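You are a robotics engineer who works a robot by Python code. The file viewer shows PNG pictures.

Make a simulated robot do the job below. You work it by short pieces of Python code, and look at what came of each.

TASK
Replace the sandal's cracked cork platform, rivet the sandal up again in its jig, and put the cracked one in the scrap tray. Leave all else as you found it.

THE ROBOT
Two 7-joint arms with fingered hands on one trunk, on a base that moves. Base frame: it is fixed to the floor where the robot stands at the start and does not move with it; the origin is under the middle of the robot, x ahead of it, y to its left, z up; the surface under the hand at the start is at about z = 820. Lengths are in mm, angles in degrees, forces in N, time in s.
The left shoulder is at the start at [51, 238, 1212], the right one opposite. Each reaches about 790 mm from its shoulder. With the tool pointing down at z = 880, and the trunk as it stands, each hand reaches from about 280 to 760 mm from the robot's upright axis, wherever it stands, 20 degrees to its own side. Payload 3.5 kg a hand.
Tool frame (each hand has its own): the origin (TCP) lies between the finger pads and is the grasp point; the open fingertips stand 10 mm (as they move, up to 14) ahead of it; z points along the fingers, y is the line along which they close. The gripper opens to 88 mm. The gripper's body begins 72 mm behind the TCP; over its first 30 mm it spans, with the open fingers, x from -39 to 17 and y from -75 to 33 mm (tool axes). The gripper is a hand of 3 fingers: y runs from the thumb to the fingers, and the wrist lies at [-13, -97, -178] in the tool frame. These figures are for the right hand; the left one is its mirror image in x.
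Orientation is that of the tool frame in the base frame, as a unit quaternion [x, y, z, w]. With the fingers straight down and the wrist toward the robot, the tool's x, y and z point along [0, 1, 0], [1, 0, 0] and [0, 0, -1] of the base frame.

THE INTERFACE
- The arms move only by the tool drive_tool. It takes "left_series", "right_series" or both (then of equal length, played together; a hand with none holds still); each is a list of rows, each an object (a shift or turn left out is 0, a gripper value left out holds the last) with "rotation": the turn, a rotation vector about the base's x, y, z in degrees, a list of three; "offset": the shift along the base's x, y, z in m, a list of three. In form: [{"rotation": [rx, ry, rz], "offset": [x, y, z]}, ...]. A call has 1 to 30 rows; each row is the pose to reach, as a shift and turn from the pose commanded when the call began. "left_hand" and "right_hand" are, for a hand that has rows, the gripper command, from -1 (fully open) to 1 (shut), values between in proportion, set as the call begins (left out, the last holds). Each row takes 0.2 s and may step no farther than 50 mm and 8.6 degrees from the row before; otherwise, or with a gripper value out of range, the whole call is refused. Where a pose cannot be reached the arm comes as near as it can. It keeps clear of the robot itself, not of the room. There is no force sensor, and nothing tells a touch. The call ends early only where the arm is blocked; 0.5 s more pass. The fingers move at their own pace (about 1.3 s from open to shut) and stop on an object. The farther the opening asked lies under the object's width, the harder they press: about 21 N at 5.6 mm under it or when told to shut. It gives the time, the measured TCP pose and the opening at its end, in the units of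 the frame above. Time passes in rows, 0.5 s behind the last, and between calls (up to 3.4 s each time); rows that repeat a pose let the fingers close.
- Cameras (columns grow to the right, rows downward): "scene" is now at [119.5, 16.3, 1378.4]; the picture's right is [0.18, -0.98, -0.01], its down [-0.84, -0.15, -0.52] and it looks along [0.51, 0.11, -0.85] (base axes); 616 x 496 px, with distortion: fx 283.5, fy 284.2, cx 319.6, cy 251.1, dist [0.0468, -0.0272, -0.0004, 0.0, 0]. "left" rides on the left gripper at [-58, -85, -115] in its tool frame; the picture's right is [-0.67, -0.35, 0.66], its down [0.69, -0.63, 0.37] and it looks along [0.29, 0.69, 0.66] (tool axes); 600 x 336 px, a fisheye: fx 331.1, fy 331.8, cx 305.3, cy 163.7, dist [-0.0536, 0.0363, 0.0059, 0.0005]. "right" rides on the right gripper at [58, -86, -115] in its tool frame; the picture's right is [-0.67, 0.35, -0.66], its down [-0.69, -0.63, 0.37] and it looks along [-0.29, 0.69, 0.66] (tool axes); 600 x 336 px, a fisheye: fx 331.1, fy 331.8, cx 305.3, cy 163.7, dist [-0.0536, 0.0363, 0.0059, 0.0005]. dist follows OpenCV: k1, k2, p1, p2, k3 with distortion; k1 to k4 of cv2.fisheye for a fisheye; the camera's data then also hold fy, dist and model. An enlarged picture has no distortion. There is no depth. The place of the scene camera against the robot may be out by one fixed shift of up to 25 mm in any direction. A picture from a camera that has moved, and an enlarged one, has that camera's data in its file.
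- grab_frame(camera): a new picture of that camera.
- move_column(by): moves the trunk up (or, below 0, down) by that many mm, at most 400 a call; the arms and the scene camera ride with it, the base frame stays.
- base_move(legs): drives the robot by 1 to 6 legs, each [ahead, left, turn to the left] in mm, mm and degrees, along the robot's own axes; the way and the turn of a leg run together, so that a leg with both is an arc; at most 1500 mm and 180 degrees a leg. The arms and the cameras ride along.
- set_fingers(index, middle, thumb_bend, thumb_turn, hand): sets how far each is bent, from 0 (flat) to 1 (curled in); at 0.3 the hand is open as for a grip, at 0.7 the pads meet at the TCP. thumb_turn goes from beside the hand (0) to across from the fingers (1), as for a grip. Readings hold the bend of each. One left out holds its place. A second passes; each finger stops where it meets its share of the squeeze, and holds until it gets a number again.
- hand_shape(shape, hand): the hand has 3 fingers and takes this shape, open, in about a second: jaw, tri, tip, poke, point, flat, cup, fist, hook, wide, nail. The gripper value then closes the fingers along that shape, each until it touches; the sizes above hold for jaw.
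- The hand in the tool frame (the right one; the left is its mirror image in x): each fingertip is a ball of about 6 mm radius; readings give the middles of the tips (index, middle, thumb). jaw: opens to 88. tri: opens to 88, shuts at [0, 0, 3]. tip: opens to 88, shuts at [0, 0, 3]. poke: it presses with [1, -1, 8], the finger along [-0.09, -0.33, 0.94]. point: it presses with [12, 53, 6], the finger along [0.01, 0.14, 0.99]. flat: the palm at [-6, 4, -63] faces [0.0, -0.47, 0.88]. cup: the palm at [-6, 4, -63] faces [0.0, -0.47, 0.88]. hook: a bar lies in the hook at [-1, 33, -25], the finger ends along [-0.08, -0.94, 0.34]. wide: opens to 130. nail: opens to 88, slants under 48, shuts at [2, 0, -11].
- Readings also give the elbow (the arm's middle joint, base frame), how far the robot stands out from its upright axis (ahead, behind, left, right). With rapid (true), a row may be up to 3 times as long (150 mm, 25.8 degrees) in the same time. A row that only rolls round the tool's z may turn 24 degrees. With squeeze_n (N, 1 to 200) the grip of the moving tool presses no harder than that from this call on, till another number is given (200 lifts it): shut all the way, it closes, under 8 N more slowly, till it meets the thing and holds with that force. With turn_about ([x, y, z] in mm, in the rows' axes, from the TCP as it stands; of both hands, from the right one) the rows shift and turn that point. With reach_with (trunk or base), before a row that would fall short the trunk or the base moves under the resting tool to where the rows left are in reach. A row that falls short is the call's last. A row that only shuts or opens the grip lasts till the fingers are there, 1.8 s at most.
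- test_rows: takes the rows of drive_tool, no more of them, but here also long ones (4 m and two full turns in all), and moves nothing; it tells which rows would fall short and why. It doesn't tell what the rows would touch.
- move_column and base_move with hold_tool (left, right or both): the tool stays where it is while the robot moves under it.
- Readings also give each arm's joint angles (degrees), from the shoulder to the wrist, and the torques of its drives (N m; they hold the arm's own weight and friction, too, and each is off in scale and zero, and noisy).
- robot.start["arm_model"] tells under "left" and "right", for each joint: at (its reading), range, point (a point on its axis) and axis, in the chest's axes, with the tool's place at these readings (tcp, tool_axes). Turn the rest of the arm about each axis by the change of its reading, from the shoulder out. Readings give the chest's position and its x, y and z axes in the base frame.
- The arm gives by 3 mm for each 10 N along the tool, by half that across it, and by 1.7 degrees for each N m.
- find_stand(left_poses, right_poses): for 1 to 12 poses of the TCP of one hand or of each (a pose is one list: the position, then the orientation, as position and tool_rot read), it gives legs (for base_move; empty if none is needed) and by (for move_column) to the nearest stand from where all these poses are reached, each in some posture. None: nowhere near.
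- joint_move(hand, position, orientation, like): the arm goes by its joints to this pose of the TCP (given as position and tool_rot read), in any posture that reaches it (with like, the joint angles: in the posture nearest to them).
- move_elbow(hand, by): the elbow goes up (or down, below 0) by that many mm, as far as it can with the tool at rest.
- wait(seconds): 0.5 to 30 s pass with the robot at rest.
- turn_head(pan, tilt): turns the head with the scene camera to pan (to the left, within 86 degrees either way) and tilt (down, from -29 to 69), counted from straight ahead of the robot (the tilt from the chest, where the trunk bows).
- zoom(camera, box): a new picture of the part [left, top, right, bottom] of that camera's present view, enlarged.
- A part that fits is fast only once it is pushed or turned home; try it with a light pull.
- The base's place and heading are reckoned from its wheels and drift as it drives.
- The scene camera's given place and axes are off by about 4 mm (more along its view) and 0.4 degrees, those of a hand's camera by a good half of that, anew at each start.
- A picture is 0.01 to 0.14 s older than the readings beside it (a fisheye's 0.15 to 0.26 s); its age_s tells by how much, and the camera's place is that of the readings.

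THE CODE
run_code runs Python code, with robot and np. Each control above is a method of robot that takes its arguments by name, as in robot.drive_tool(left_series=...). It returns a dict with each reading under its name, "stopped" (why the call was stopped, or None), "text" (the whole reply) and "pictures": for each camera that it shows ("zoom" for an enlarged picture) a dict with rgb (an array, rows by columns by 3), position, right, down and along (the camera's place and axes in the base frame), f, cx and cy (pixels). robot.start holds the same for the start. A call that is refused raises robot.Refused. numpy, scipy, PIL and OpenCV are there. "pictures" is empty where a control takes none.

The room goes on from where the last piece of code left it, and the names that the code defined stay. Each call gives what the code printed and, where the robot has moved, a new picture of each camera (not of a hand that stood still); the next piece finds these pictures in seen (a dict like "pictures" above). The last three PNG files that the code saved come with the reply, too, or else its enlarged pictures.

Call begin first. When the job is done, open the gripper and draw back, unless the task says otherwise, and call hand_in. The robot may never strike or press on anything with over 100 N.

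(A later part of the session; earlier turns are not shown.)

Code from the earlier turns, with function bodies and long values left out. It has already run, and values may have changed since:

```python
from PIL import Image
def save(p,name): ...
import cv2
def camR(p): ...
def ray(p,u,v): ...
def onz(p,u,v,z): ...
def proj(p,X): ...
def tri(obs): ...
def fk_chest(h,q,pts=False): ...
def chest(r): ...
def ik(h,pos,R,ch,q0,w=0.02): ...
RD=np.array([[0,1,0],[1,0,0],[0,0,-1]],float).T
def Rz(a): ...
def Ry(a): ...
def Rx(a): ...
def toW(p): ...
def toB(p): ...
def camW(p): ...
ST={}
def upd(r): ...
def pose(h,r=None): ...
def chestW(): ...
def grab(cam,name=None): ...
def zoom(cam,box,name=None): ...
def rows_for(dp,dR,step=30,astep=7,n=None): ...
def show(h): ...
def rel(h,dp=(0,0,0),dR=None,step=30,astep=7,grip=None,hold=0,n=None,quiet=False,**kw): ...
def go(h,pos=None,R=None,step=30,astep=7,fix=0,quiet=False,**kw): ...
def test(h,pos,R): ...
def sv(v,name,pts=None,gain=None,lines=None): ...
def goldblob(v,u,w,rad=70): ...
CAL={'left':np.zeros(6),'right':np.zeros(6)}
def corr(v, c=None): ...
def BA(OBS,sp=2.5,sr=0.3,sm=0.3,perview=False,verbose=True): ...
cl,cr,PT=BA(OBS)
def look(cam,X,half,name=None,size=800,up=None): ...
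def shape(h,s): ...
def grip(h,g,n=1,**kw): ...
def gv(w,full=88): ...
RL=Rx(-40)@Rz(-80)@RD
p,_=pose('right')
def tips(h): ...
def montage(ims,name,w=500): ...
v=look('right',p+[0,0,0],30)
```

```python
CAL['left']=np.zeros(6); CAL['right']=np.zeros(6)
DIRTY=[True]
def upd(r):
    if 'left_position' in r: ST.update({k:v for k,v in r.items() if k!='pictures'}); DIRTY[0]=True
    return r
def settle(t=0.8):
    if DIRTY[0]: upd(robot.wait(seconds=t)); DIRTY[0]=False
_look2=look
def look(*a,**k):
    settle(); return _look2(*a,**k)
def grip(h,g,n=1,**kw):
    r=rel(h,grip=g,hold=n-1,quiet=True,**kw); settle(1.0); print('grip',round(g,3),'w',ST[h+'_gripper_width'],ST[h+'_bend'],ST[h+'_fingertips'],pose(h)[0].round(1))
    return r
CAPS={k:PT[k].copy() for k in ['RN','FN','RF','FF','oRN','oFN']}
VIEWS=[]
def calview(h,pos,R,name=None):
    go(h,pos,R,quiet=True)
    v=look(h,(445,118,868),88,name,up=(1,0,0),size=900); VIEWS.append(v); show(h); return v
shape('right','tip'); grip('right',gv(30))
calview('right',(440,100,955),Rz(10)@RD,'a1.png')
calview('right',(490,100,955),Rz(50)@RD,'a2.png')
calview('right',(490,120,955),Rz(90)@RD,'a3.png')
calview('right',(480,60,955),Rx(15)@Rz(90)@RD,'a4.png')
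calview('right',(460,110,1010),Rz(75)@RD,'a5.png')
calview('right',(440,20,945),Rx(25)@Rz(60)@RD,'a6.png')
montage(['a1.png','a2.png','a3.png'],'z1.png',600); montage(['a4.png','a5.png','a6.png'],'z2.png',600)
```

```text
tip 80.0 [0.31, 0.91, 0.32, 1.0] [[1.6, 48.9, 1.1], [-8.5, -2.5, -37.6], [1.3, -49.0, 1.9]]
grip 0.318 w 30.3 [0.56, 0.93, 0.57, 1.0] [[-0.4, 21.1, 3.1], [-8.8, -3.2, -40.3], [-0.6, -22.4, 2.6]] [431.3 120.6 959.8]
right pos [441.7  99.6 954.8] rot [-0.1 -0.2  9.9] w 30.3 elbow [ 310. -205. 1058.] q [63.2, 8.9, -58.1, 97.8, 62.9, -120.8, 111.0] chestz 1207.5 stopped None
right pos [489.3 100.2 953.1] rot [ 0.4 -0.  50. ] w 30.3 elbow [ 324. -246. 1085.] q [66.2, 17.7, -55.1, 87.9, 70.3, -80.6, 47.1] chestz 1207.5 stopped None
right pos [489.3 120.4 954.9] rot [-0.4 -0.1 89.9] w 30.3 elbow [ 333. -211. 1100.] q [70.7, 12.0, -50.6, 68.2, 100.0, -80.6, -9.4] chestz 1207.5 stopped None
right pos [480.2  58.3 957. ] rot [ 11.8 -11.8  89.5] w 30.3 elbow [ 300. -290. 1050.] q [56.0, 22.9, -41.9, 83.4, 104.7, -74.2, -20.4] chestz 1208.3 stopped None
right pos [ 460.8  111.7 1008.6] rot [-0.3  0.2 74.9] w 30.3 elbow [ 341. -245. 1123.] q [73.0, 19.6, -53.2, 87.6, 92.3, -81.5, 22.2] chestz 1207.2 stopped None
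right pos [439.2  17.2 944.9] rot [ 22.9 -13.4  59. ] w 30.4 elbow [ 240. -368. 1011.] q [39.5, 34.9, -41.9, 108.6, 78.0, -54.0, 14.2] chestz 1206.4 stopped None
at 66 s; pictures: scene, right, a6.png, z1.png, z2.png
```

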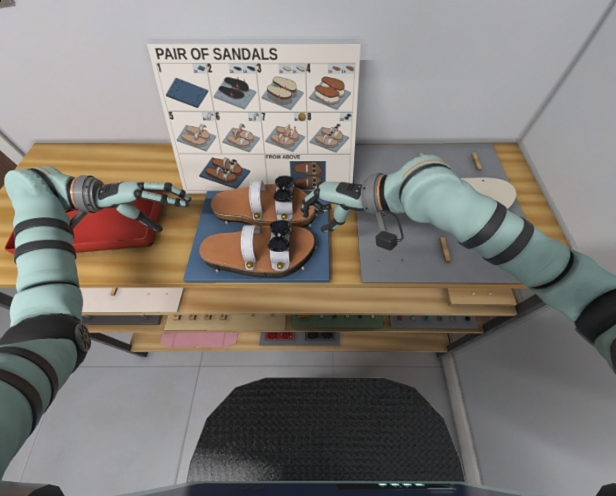

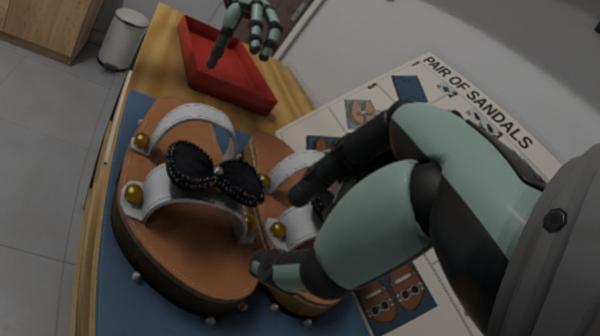

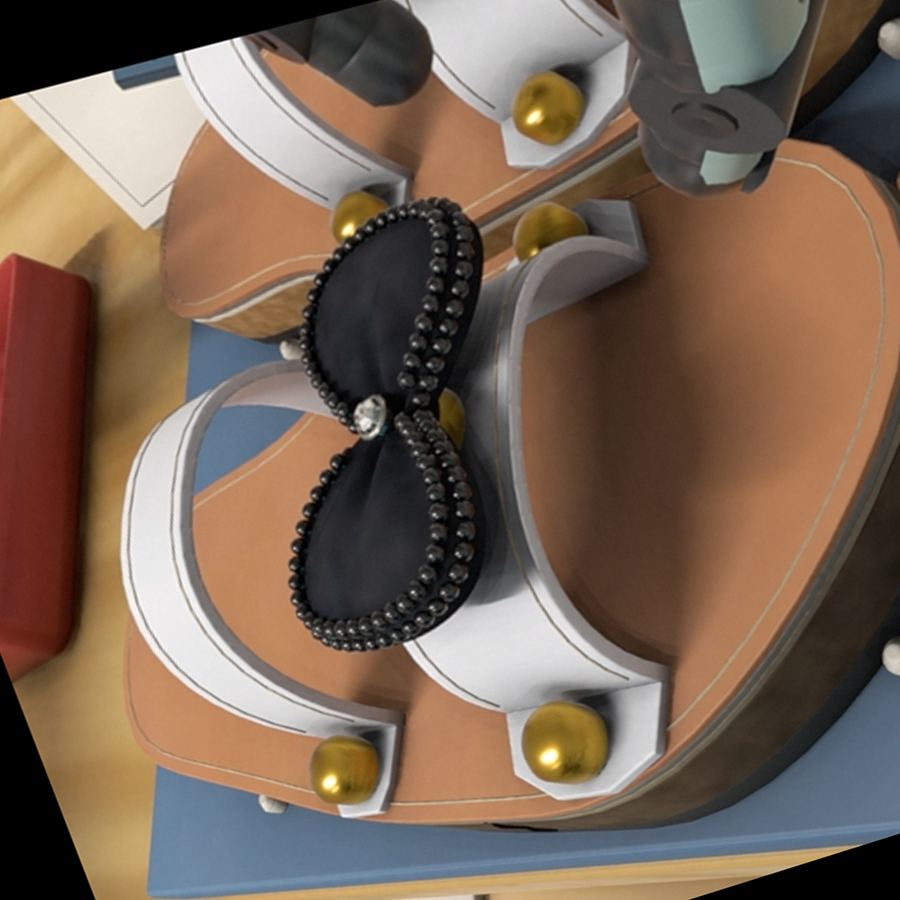

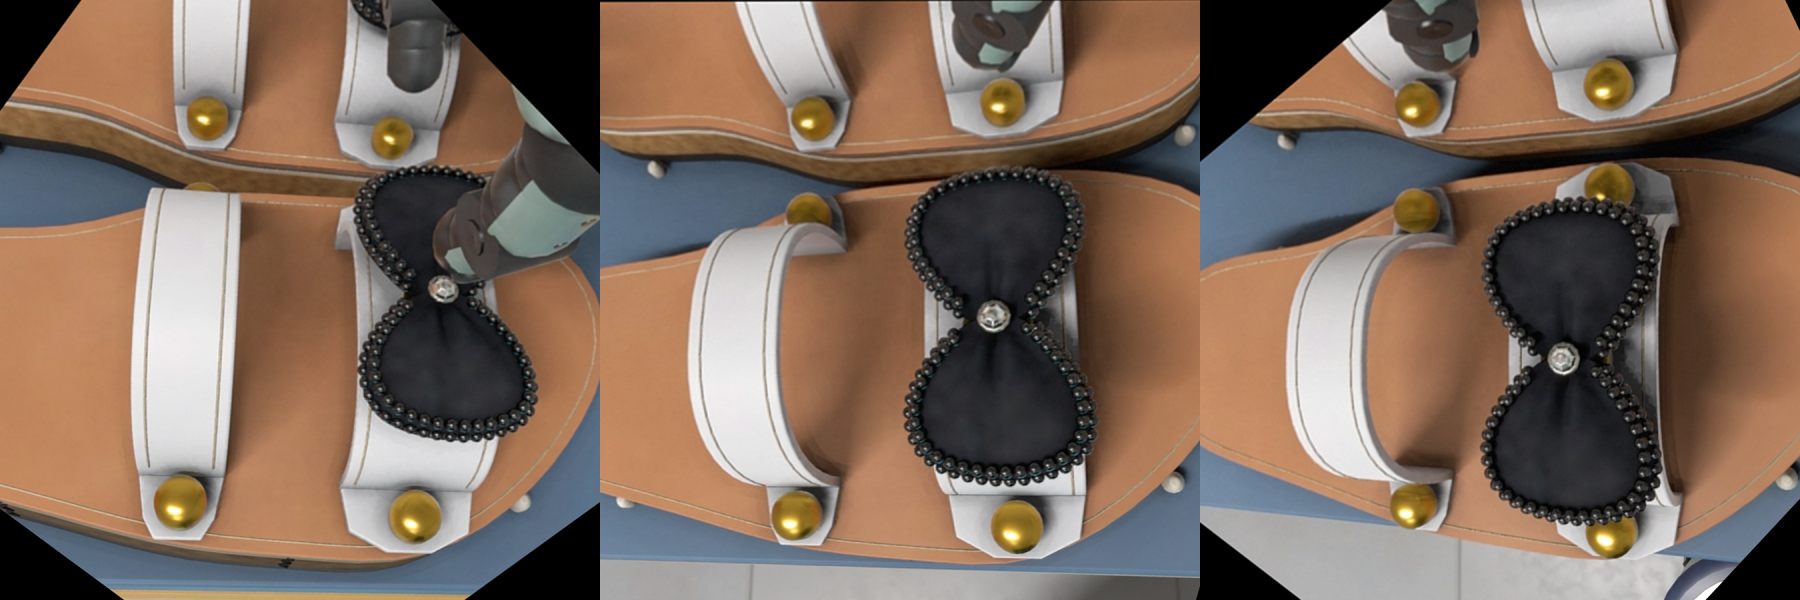

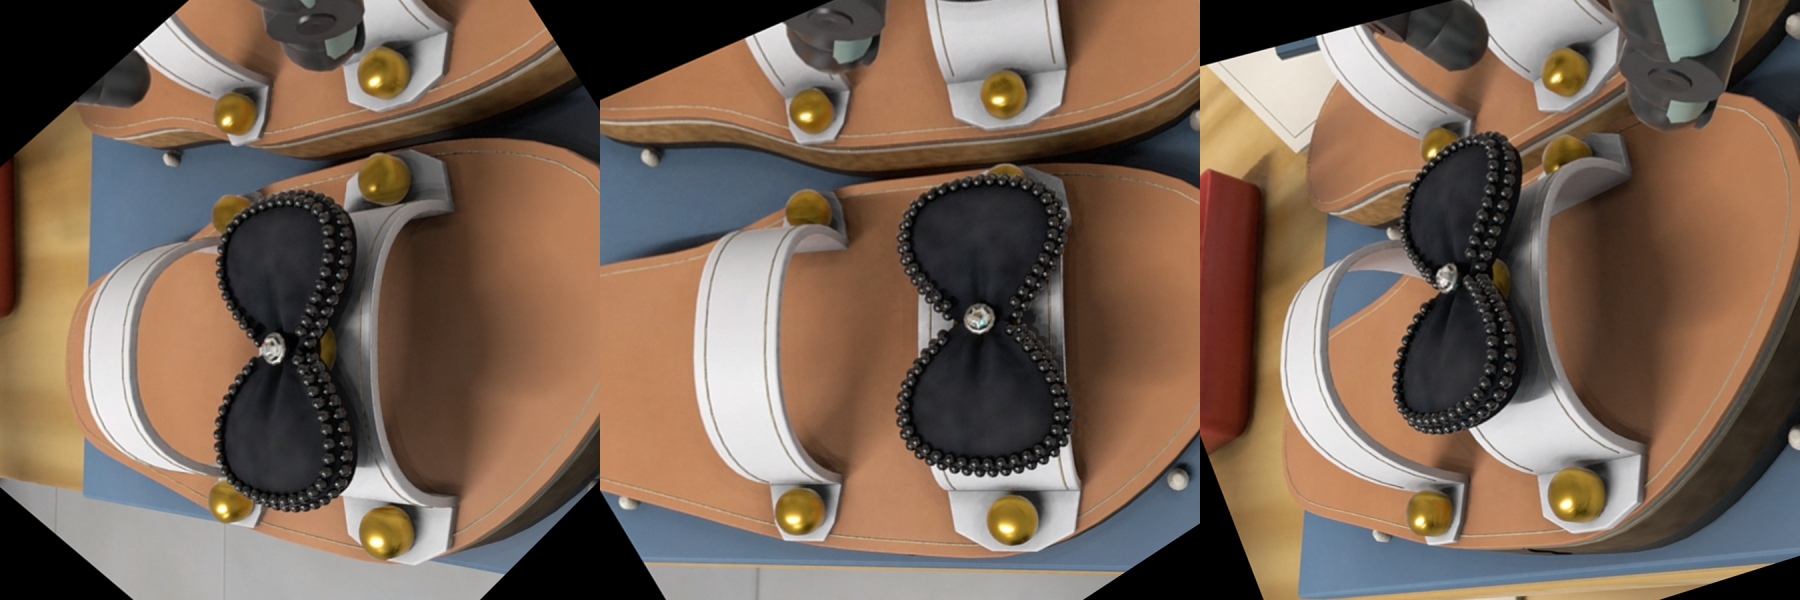

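```python
go('right',(450,-100,960),Rz(60)@RD)
shape('left','tip'); grip('left',gv(30))
VIEWS.append(look('left',(445,118,868),88,'a1.png',up=(1,0,0),size=900))
go('left',(470,280,960),quiet=True)
calview('left',(490,200,950),Rx(-20)@Rz(-85)@RD,'a2.png')
calview('left',(490,130,955),Rz(-80)@RD,'a3.png')
calview('left',(480,140,955),Rz(-45)@RD,'a4.png')
calview('left',(440,150,960),Rz(-5)@RD,'a5.png')
calview('left',(450,230,950),Rx(-20)@Rz(-55)@RD,'a6.png')
montage(['a1.png','a2.png','a3.png'],'z1.png',600); montage(['a4.png','a5.png','a6.png'],'z2.png',600)
OB={k:[] for k in CAPS}
for i,v in enumerate(VIEWS):
    s=''
    for k,X in CAPS.items():
        u,w=proj(v,X)[0]; D=np.linalg.norm(X-v['position']); sc=D/v['f']
        try: g=goldblob(v,u,w,12/sc)
        except Exception as e: continue
        s+=f' {k}:{g[2]*sc:.1f}'
        if 11.7<g[2]*sc<13.6: OB[k].append((v,g[0],g[1]))
    print(i,v['cam'],s)
```

```text
right pos [451.  -97.9 959. ] rot [-0.2  0.1 59.9] w 30.4 elbow [ 255. -423. 1095.] q [50.5, 51.1, -45.4, 113.3, 89.0, -75.8, 24.0] chestz 1206.1 stopped None
tip 85.7 [0.31, 0.92, 0.33, 0.97] [[0.3, 48.4, 2.1], [7.9, -3.0, -38.1], [0.6, -50.0, 0.0]]
grip 0.318 w 30.4 [0.56, 0.93, 0.56, 1.0] [[0.2, 21.4, 2.8], [6.0, -3.2, -39.1], [0.7, -22.5, 2.1]] [469.  300.  920.3]
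left pos [490.2 203.8 953. ] rot [-16.5 -14.7 -84.2] w 30.7 elbow [229. 327. 981.] q [36.0, 19.4, 13.2, 83.2, 123.6, -134.1, -15.5] chestz 1207.8 stopped None
left pos [489.6 129.2 954.5] rot [  0.4  -0.1 -80.2] w 30.7 elbow [246. 286. 981.] q [40.1, 13.7, -1.3, 94.5, 102.4, -133.9, 1.3] chestz 1206.1 stopped None
left pos [481.3 138.1 952.9] rot [ -0.3   0.2 -45.1] w 30.7 elbow [207. 289. 957.] q [31.4, 13.1, -3.8, 110.3, 77.4, -122.3, 25.4] chestz 1206.2 stopped None
left pos [439.8 148.7 961.4] rot [ 0.3  0.1 -4.8] w 30.7 elbow [177. 286. 939.] q [25.4, 11.9, -14.3, 127.1, 57.8, -137.1, 73.4] chestz 1205.6 stopped None
left pos [449.7 230.5 949.1] rot [-18.4  -9.7 -54.5] w 30.7 elbow [145. 386. 959.] q [19.1, 29.7, 8.6, 105.4, 108.5, -104.4, -0.3] chestz 1206.8 stopped None
0 right  RN:13.3 FN:13.4 RF:4.9 oRN:13.5 oFN:13.2
1 right  RN:13.7 FN:13.6 RF:11.4 FF:7.1 oRN:13.7 oFN:13.5
2 right  RN:13.8 FN:12.1 RF:13.4 FF:12.2 oRN:13.9 oFN:13.7
3 right  RN:12.2 FN:14.2 RF:9.9 FF:13.7 oRN:13.4 oFN:13.8
4 right  RN:13.4 FN:13.2 RF:12.0 FF:7.7 oRN:13.5 oFN:13.4
5 right  RN:13.6 FN:13.6 FF:12.4 oRN:10.3 oFN:13.4
6 left  RN:12.2 FN:11.9 RF:11.5 FF:3.7 oRN:12.2 oFN:11.7
7 left  RN:13.3 FN:12.9 RF:12.8 FF:12.4 oRN:13.2 oFN:12.5
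8 left  RN:13.2 FN:13.3 RF:12.6 FF:12.9 oRN:13.6 oFN:13.0
9 left  RN:13.1 FN:13.2 RF:9.2 FF:7.9 oRN:11.8 oFN:13.1
10 left  RN:13.2 FN:13.1 RF:5.1 oRN:13.2 oFN:13.2
11 left  RN:13.2 FN:13.0 RF:9.4 FF:8.4 oRN:13.2 oFN:12.4
at 85 s; pictures: scene, right, left, a6.png, z1.png, z2.png
```

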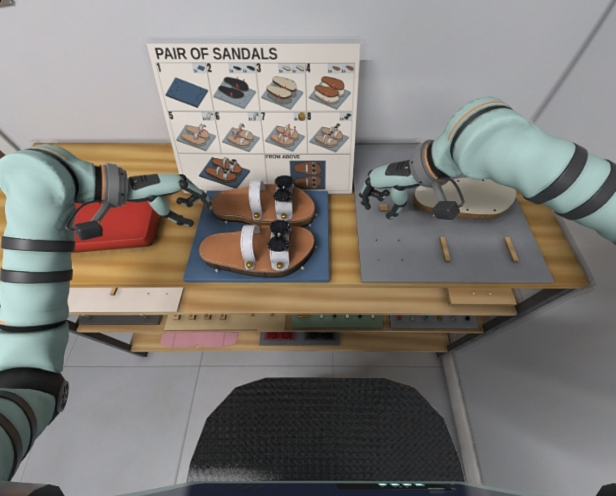

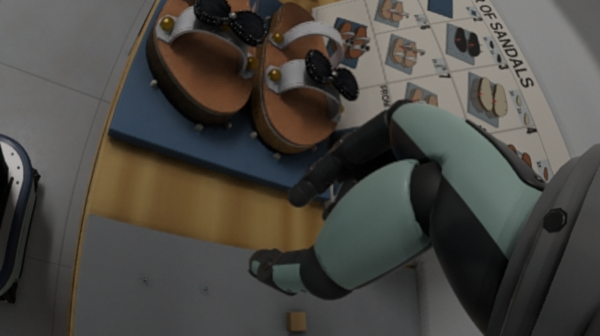

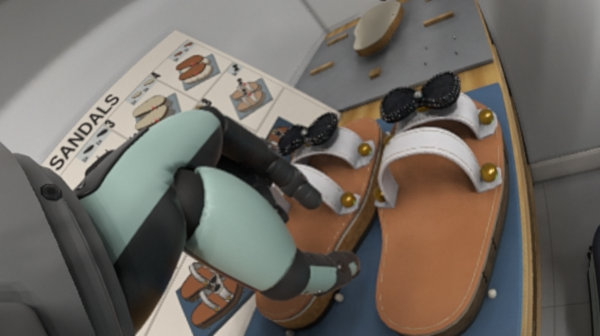

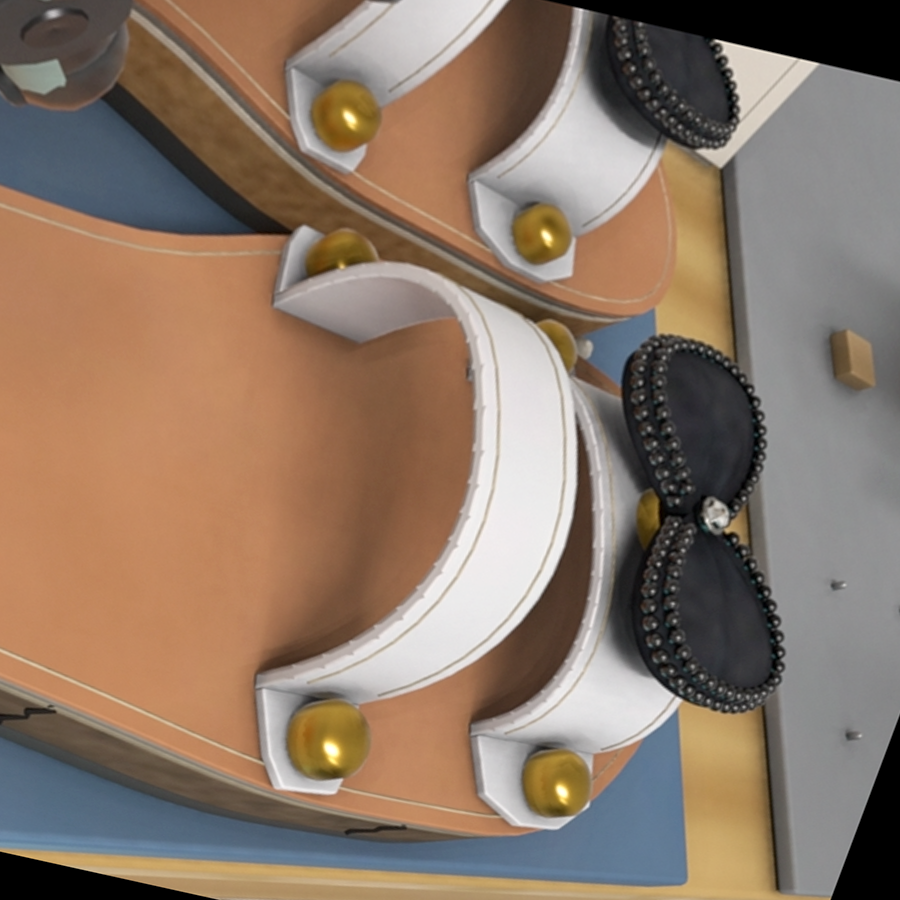

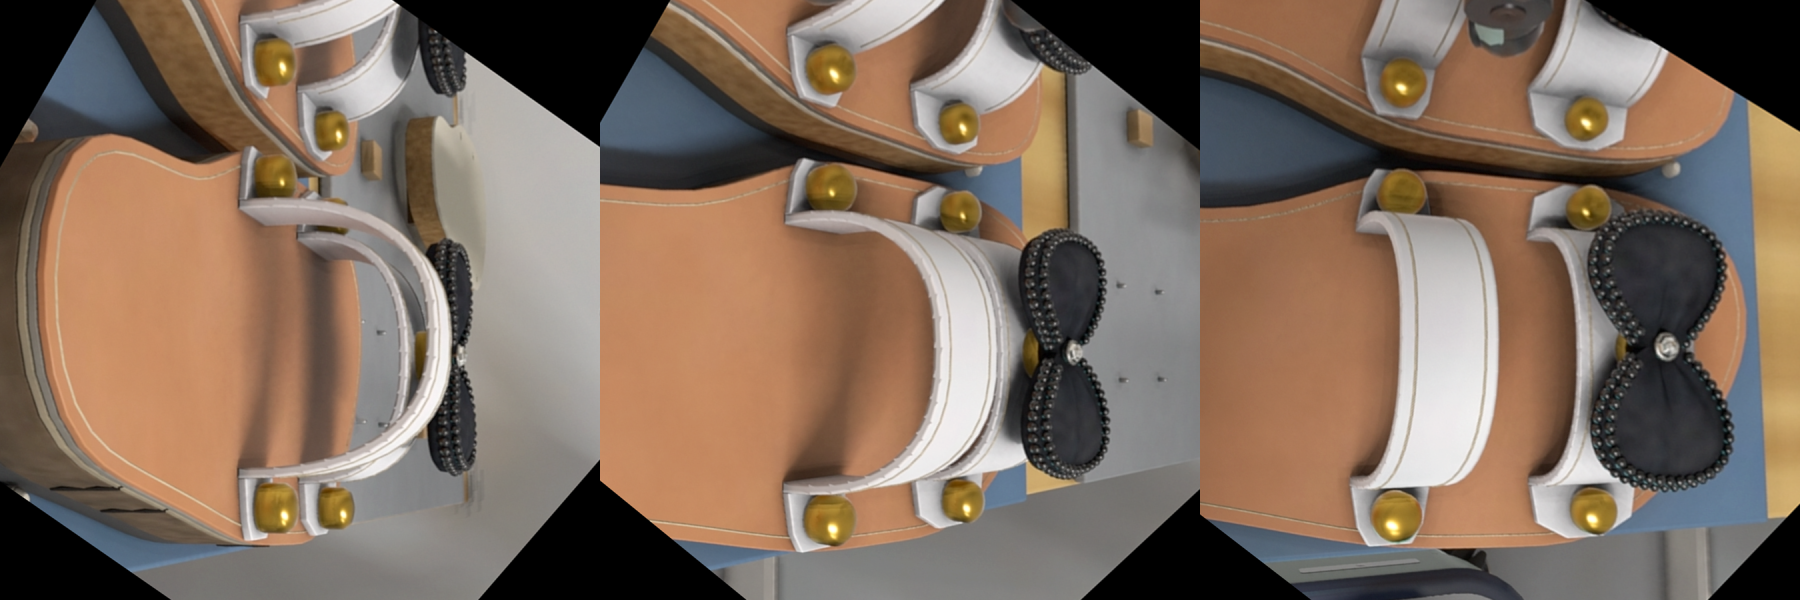

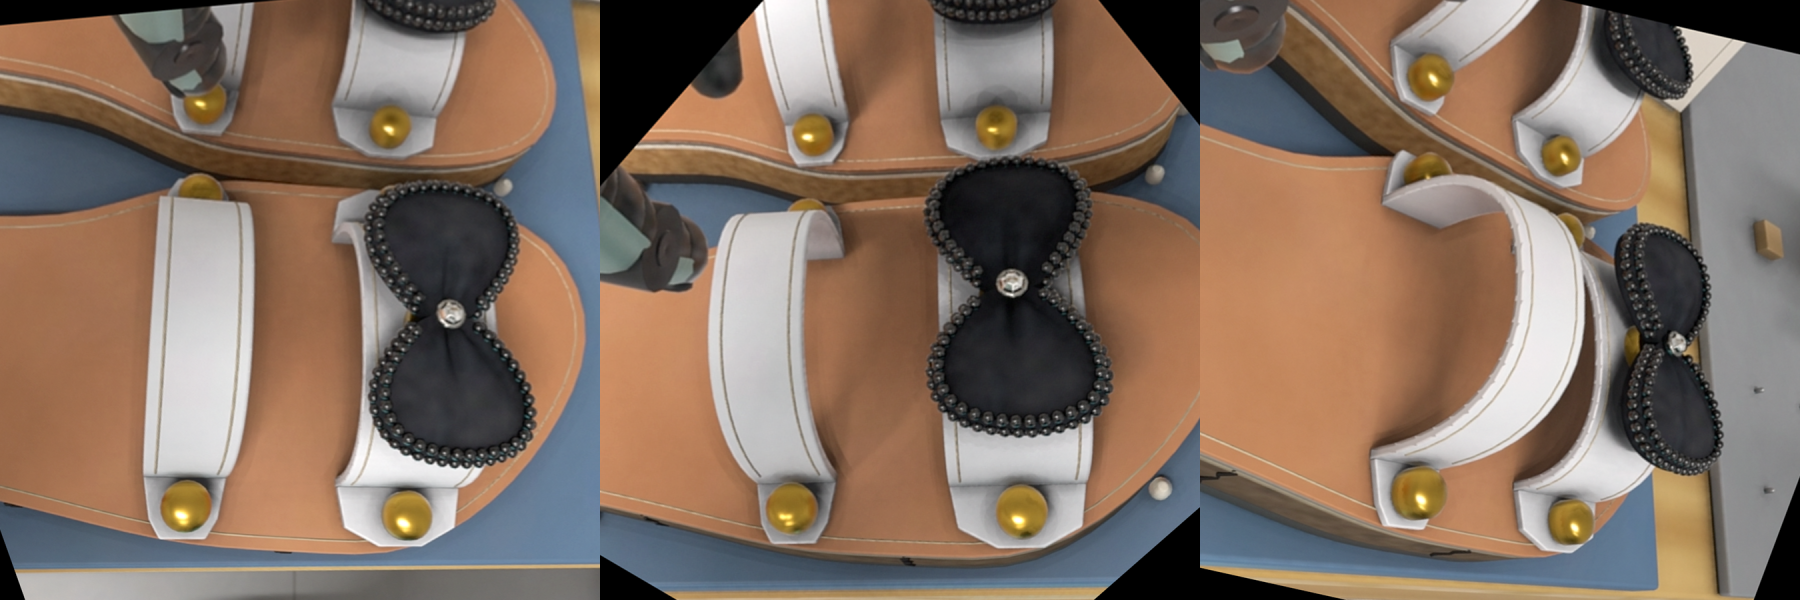

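```python
good={0:'RN FN oRN oFN',1:'RN FN oRN oFN',2:'RN RF oRN oFN',3:'FN FF oRN oFN',4:'RN FN oRN oFN',5:'RN FN oFN',6:'RN FN oRN oFN',7:'RN FN RF FF oRN oFN',8:'RN FN RF FF oRN oFN',9:'RN FN oFN',10:'RN FN oRN oFN',11:'RN FN oRN oFN'}
OB={k:[] for k in CAPS}
for i,v in enumerate(VIEWS):
    for k in good[i].split():
        X=CAPS[k]; u,w=proj(v,X)[0]; sc=np.linalg.norm(X-v['position'])/v['f']; g=goldblob(v,u,w,12/sc); OB[k].append((v,g[0],g[1]))
gem=[(443,289),(393,316),(363,357),(272,349),(379,318),(245,278),(461,356),(473,353),(467,346),(451,314),(411,283),(476,343)]
OB['gem']=[(v,g[0]*1.5+.25,g[1]*1.5+.25) for v,g in zip(VIEWS,gem)]
cl,cr,PT=BA(OB)
cl2,cr2,PT2=BA(OB,perview=True,sm=0.2)
```

```text
left [-0.28  4.44  0.08  0.72  0.11 -0.24] right [-3.49  4.66  3.96  0.59  0.37 -0.18]
RN [387.07 146.74 869.02] [0.8  0.41 1.02 0.72 1.04 0.66 0.54 1.13 1.01 0.11 0.73]
FN [385.22  87.07 868.6 ] [0.55 0.17 0.38 0.95 1.13 0.58 0.48 0.81 0.88 0.32 0.97]
RF [474.19 146.27 867.62] [0.27 0.23 0.51]
FF [476.2   87.02 867.46] [0.19 0.41 0.19]
oRN [507.32 146.66 867.47] [0.34 0.89 0.62 0.4  0.38 1.18 0.74 0.27 0.5  0.68]
oFN [505.6   87.16 867.46] [0.4  0.75 0.51 0.24 0.43 0.94 0.61 0.96 0.37 1.42 0.37 1.04]
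gem [431.03  87.66 908.64] [0.43 0.54 0.46 0.52 0.2  1.04 0.6  0.94 0.77 1.11 0.08 1.08]
left [-0.51  1.6  -2.09  0.13  0.24  0.03] right [-2.24  2.    1.41  0.01  0.1  -0.14]
RN [386.7  147.11 870.37] [0.29 0.05 0.12 0.25 0.19 0.09 0.1  0.31 0.22 0.12 0.03]
FN [384.71  86.83 870.14] [0.16 0.21 0.17 0.41 0.11 0.06 0.25 0.16 0.15 0.2  0.12]
RF [474.99 146.91 870.09] [0.26 0.04 0.3 ]
FF [476.93  86.68 869.74] [0.03 0.08 0.11]
oRN [508.11 146.86 869.89] [0.07 0.16 0.02 0.1  0.18 0.14 0.17 0.16 0.14 0.06]
oFN [506.09  86.71 869.81] [0.12 0.03 0.08 0.07 0.24 0.08 0.06 0.12 0.03 0.12 0.09 0.07]
gem [430.67  87.33 910.53] [0.17 0.11 0.28 0.17 0.21 0.28 0.25 0.14 0.13 0.04 0.16 0.2 ]
[[-0.36 -0.09  0.28 -0.02  0.02 -0.03]
 [ 0.05  0.22  0.01  0.04 -0.02  0.1 ]
 [ 0.19  0.34  0.15  0.08 -0.07 -0.11]
 [ 0.13 -0.01 -0.62 -0.07 -0.    0.07]
 [-0.76  0.   -0.11  0.01  0.15  0.08]
 [-0.01 -0.09 -0.33  0.18  0.01 -0.01]
 [ 0.37  0.29  0.29 -0.02 -0.07  0.1 ]
 [ 0.45 -0.12 -0.27 -0.01 -0.09  0.02]
 [-0.39 -0.38 -0.17 -0.07  0.1  -0.04]
 [-0.06 -0.08  0.27 -0.01 -0.02 -0.04]
 [-0.03 -0.15  0.21 -0.09 -0.    0.  ]
 [ 0.18  0.08  0.13  0.03 -0.01 -0.05]]
at 85 s; pictures: none, as the robot has not moved
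```

```python
CAL['left']=cl2; CAL['right']=cr2; CAPS=PT2
go('right',(470,-170,920),Rz(60)@RD)
M1=look('right',(440,-150,822),60,'z1.png',up=(1,0,0))
go('right',(440,-190,920),Rz(0)@RD)
M2=look('right',(440,-150,822),60,'z2.png',up=(1,0,0))
M3=look('left',(440,-150,822),60,'z3.png',up=(0,0,1))
```

```text
right pos [ 468.4 -170.9  919.7] rot [ 0.1  0.1 59.9] w 30.4 elbow [ 216. -456. 1089.] q [42.1, 56.9, -41.3, 106.7, 94.1, -68.6, 5.1] chestz 1206.8 stopped None
right pos [ 440.1 -189.7  919.7] rot [ 0.2 -0.1  0.2] w 30.4 elbow [ 200. -449. 1056.] q [35.3, 53.0, -41.2, 126.8, 60.4, -102.6, 95.1] chestz 1206.4 stopped None
at 90 s; pictures: scene, right, z1.png, z2.png, z3.png
```

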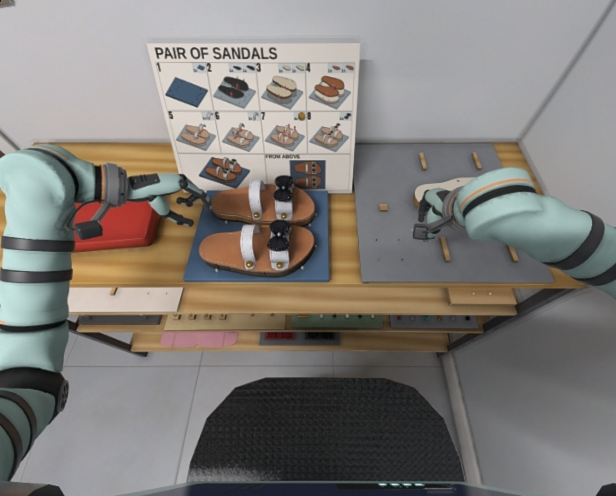

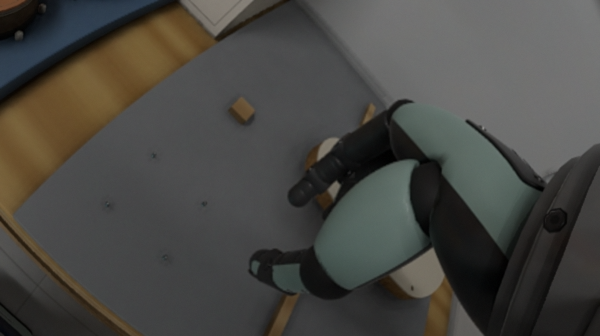

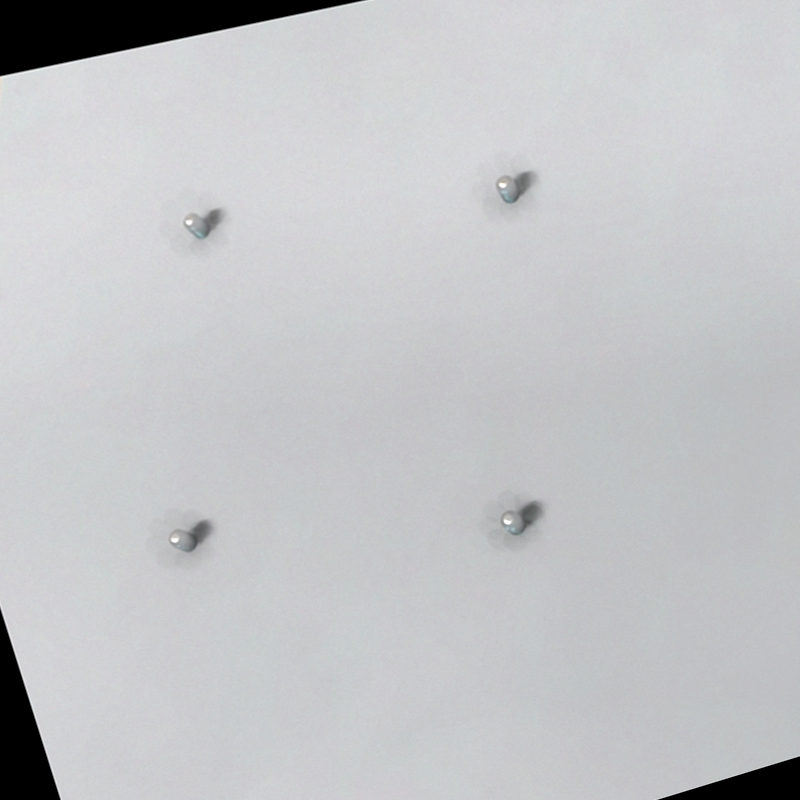

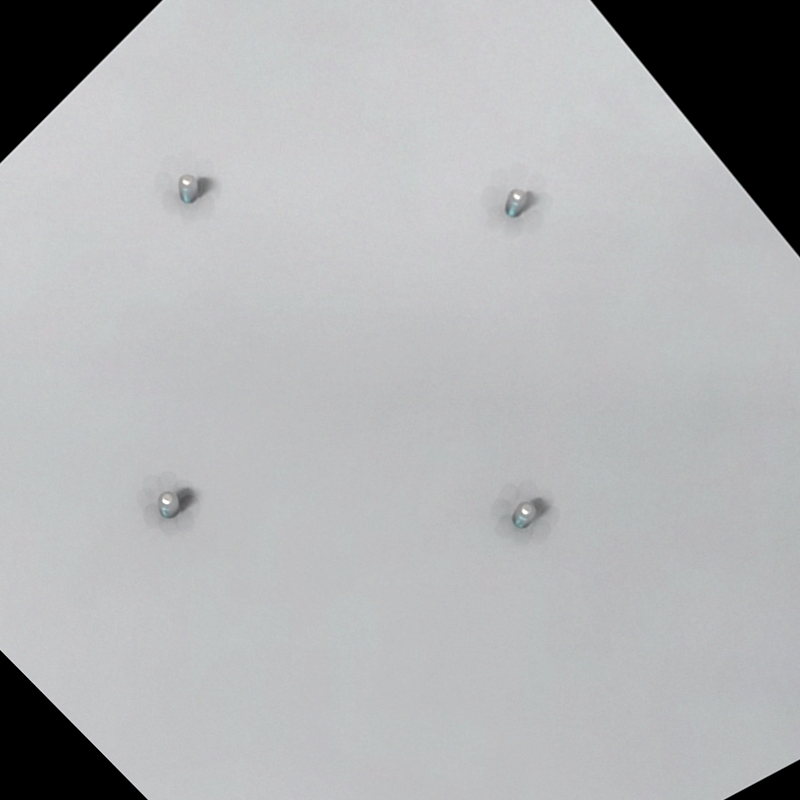

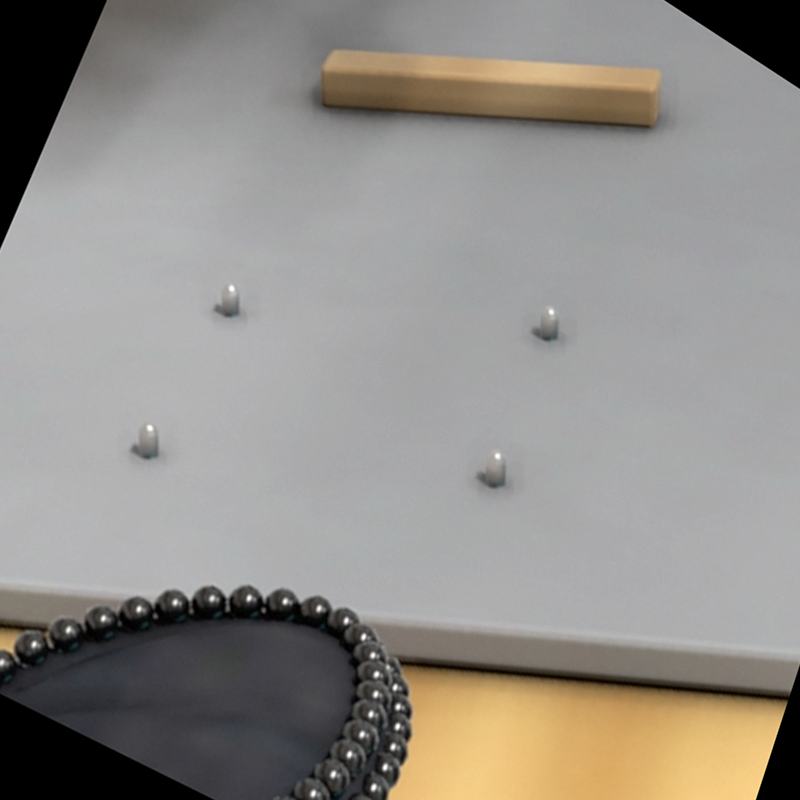

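```python
PINS={}
for k,o in dict(FL=[(M1,193,222),(M2,187,183),(M3,149,429)],FR=[(M1,506,185),(M2,517,198),(M3,230,290)],NL=[(M1,176,538),(M2,168,500),(M3,497,456)],NR=[(M1,510,520),(M2,527,510),(M3,550,312)]).items():
    X,e=tri(o); PINS[k]=X; print(k,X,e)
print('pin base',tri([(M2,188,196),(M3,148,455)]),tri([(M2,514,209),(M3,230,312)]))
S=grab('scene')
for n,(u,v) in dict(benchFR=(587,287),benchBR=(519,143),benchF=(330,284),trayFR=(151,243),trayBR=(165,185),boardBR=(353,193),boardBL=(186,191),matFL=(362,281),matFR=(553,281),matBL=(355,144),pinNL=(378,260),pinFR=(402,240),block=(383,208),rest1=(446,249),rest2=(513,249),rest3=(423,161)).items(): print(n,onz(S,u,v,818))
upd(robot.move_elbow(hand='right',by=-90)); show('right')
go('right',(560,-330,940),Rz(0)@RD)
N1=look('right',(590,-350,840),150,'z1.png',up=(1,0,0),size=900)
```

```text
FL [ 470.12 -117.77  829.82] [0.97 0.98 0.14]
FR [ 470.14 -168.02  829.47] [0.93 0.89 0.18]
NL [ 419.94 -117.61  830.26] [0.84 0.84 0.07]
NR [ 419.94 -167.96  829.91] [0.91 0.86 0.12]
pin base (array([ 470.41, -117.12,  826.29]), array([0.26, 0.26])) (array([ 470.37, -167.44,  826.32]), array([0.29, 0.29]))
benchFR [ 356.69 -555.91  818.  ]
benchBR [ 800.12 -569.54  818.  ]
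benchF [362.86 -20.9  818.  ]
trayFR [465.68 386.75 818.  ]
trayBR [642.55 402.45 818.  ]
boardBR [616.95 -85.2  818.  ]
boardBL [622.53 344.11 818.  ]
matFL [369.8  -89.64 818.  ]
matFR [ 370.37 -491.1   818.  ]
matBL [ 801.93 -101.77  818.  ]
pinNL [ 420.84 -129.25  818.  ]
pinFR [ 473.5  -190.28  818.  ]
block [ 567.75 -156.91  818.  ]
rest1 [ 449.08 -285.81  818.  ]
rest2 [ 448.8 -434.7  818. ]
rest3 [ 731.15 -284.97  818.  ]
right pos [ 439.4 -189.2  920.8] rot [0.3 0.1 0.3] w 30.4 elbow [ 156. -376.  964.] q [21.7, 30.8, -20.3, 125.8, 56.0, -117.2, 77.3] chestz 1206.4 stopped None
right pos [ 559.6 -331.4  941.3] rot [-0.2 -0.3 -0.1] w 30.4 elbow [ 198. -417. 1021.] q [32.2, 41.9, -8.2, 95.6, 63.5, -94.4, 47.7] chestz 1207.3 stopped None
at 94 s; pictures: scene, right, z1.png
```

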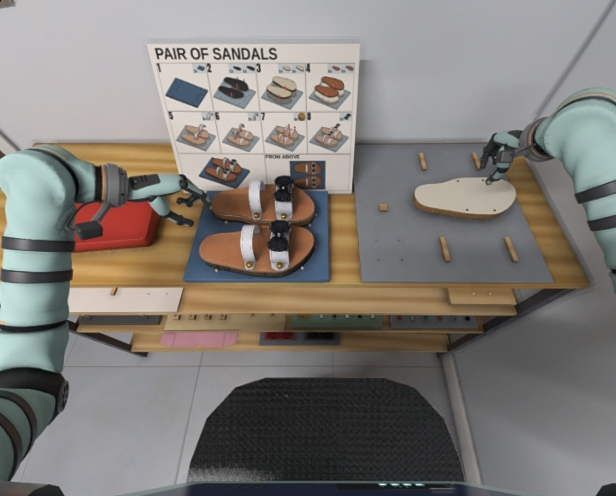

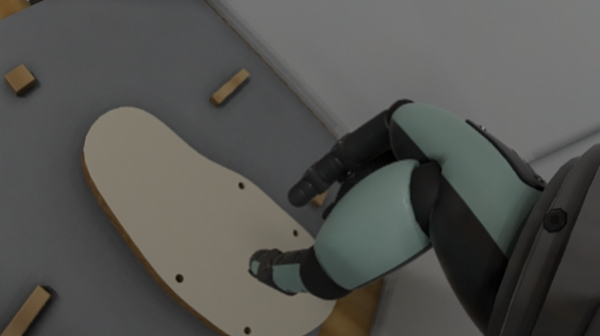

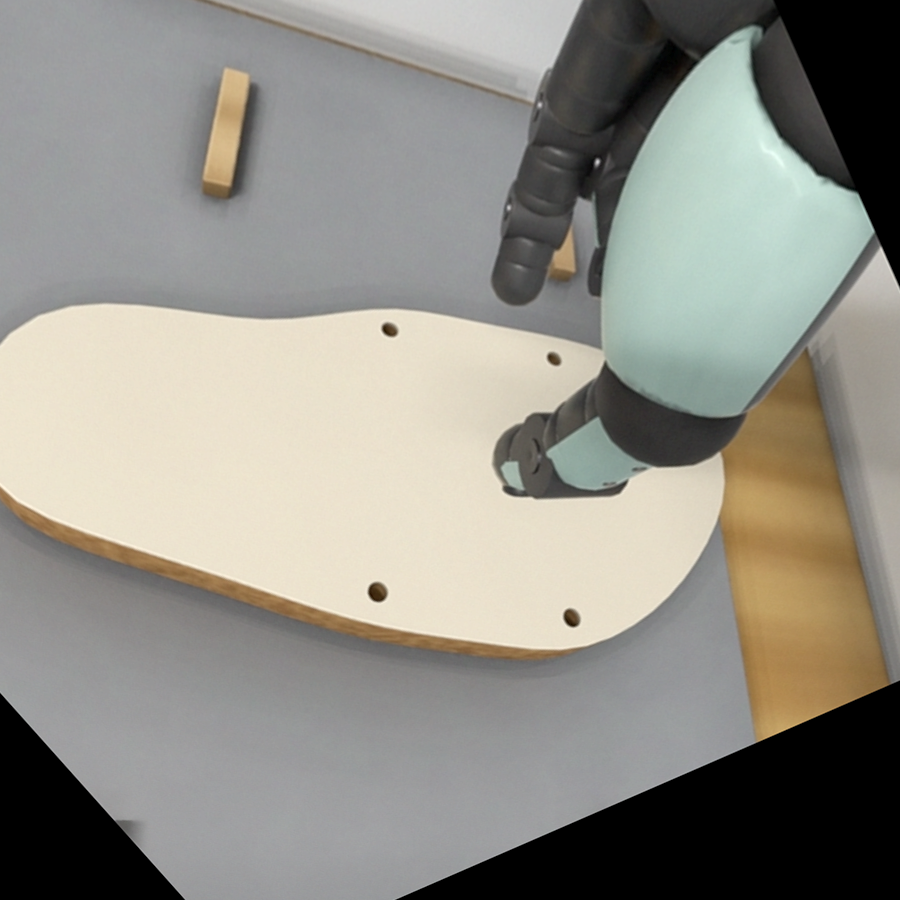

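```python
go('right',(660,-340,960),Rz(20)@RD)
N2=look('right',(590,-340,850),150,'z1.png',up=(1,0,0),size=900)
def ortho(v,z,u0,u1,v0,v1,s=4,name=None,grid=20,pts=None,lines=None):
    # picture: up = +u, left = +v
    H=int((u1-u0)*s); W_=int((v1-v0)*s)
    yy,xx=np.mgrid[:H,:W_]; X=np.stack([u1-yy/s,v1-xx/s,np.full(yy.shape,float(z))],-1).reshape(-1,3)
    uv=proj(v,X).reshape(H,W_,2).astype(np.float32)
    im=cv2.remap(np.asarray(v['rgb']).astype(np.uint8),uv[...,0],uv[...,1],cv2.INTER_CUBIC)
    if name:
        g=min(2.2,235/max(1,np.percentile(im,99.5))); o=np.clip(im*g,0,255).astype(np.uint8).copy()
        if grid:
            for u in np.arange(np.ceil(u0/grid)*grid,u1,grid):
                y=int(round((u1-u)*s)); o[y:y+1,::4]=(0,255,255); cv2.putText(o,f'{u:.0f}',(2,y-2),0,0.4,(255,255,0),1)
            for w in np.arange(np.ceil(v0/grid)*grid,v1,grid):
                x=int(round((v1-w)*s)); o[::4,x:x+1]=(0,255,255); cv2.putText(o,f'{w:.0f}',(x+2,12),0,0.4,(255,255,0),1)
        if pts is not None:
            for P in pts: cv2.drawMarker(o,(int(round((v1-P[1])*s)),int(round((u1-P[0])*s))),(255,0,0),cv2.MARKER_CROSS,9,1)
        if lines is not None:
            for L in lines:
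                L=np.array(L); cv2.polylines(o,[np.round(np.c_[(v1-L[:,1])*s,(u1-L[:,0])*s]*16).astype(np.int32)],False,(255,0,0),1,cv2.LINE_AA,4)
        Image.fromarray(o).save(name)
    return im
ortho(VIEWS[4],863,360,520,0,290,4,'z2.png')
```

```text
right pos [ 661.4 -338.6  958.2] rot [-0.3  0.2 20.1] w 30.4 elbow [ 287. -377. 1086.] q [54.7, 38.1, -10.2, 55.6, 74.6, -82.4, 5.0] chestz 1207.3 stopped None
at 96 s; pictures: scene, right, z1.png, z2.png
```

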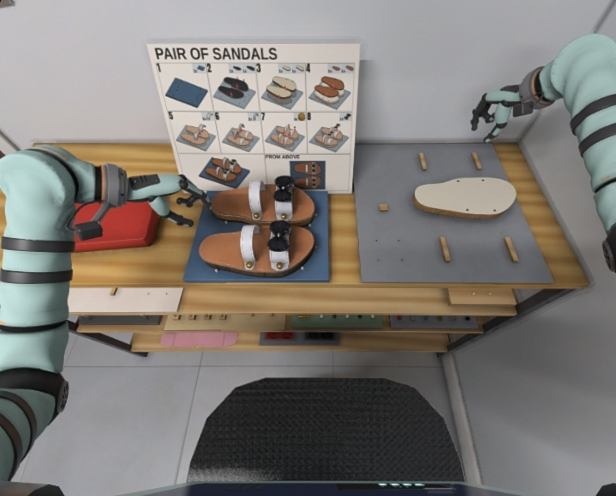

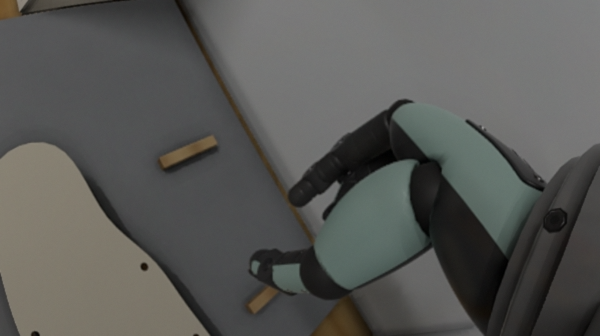

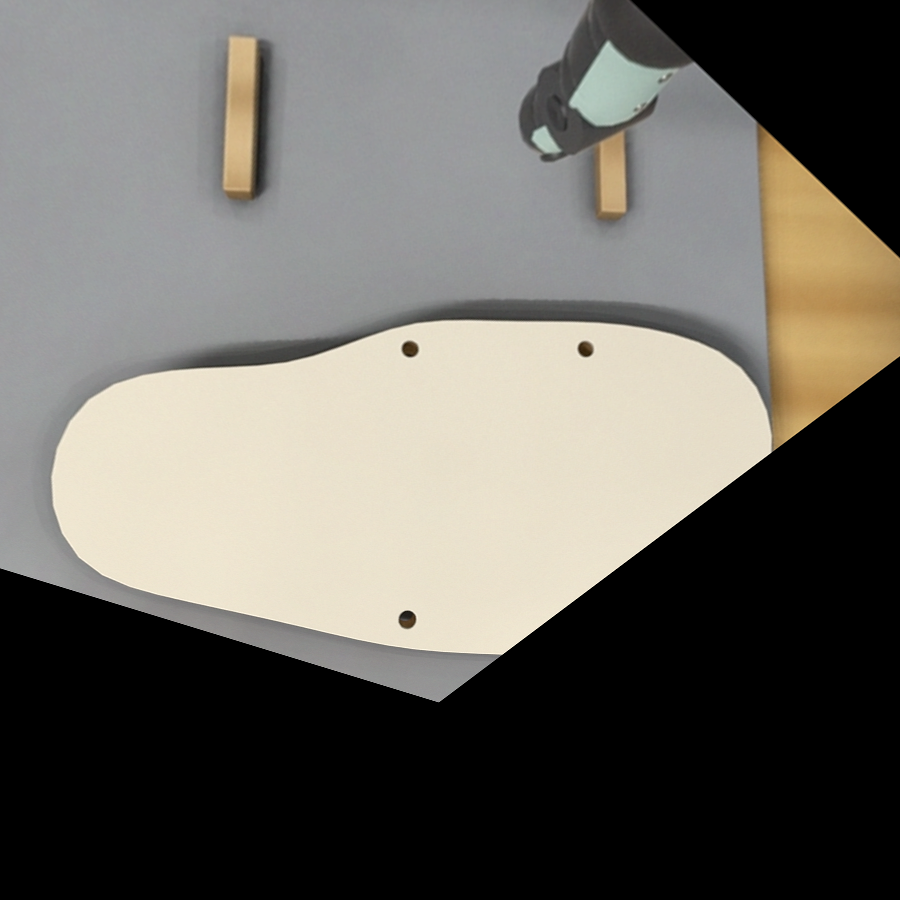

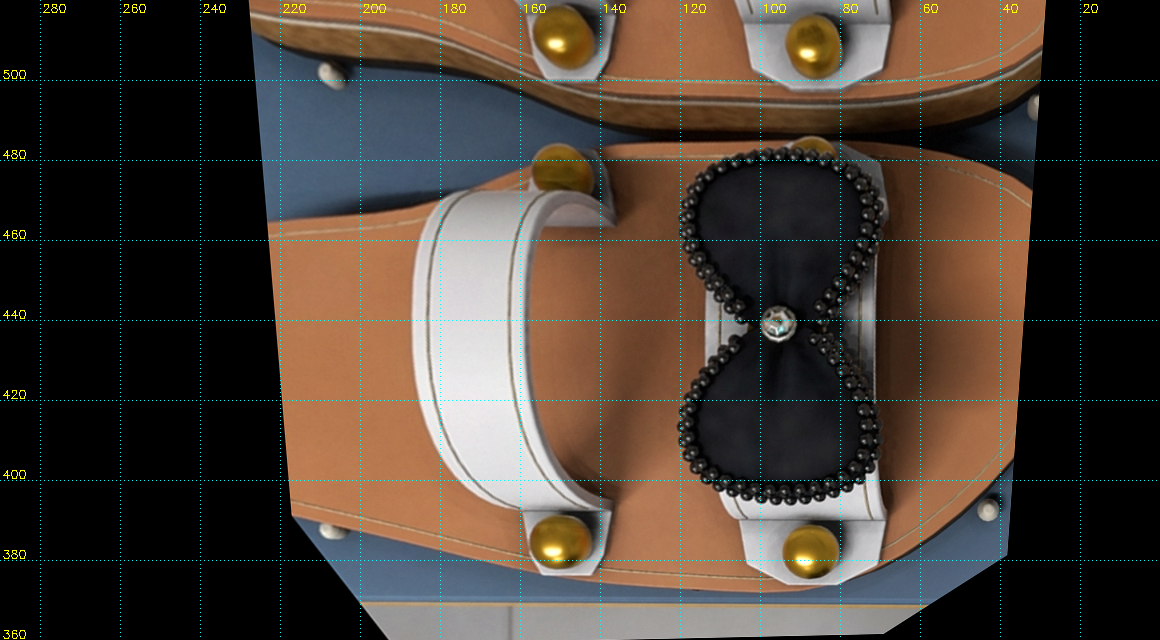

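```python
for k,o in dict(RF=[(N1,390,329),(N2,410,349)],FF=[(N1,554,358),(N2,586,349)],RN=[(N1,378,592),(N2,407,620)]).items(): print(k,*tri(o))
zt=tri([(N1,390,329),(N2,410,349)])[0][2]
print(onz(N1,572,618,zt))
ortho(N2,zt,520,680,-480,-190,4,'z1.png')
ortho(N1,zt,520,680,-480,-190,4,'z2.png')
print('rest',tri([(N1,216,181),(N2,238,189)]),tri([(N1,236,69),(N2,241,37)]))
```

```text
RF [ 623.55 -325.5   852.79] [1.01 1.01]
FF [ 625.36 -385.51  853.07] [1.12 1.12]
RN [ 535.34 -325.42  852.72] [0.95 0.95]
[ 533.51 -384.57  852.79]
rest (array([ 686.29, -263.39,  833.19]), array([1.28, 1.28])) (array([ 744.55, -262.88,  834.66]), array([1.01, 1.01]))
at 96 s; pictures: z1.png, z2.png
```

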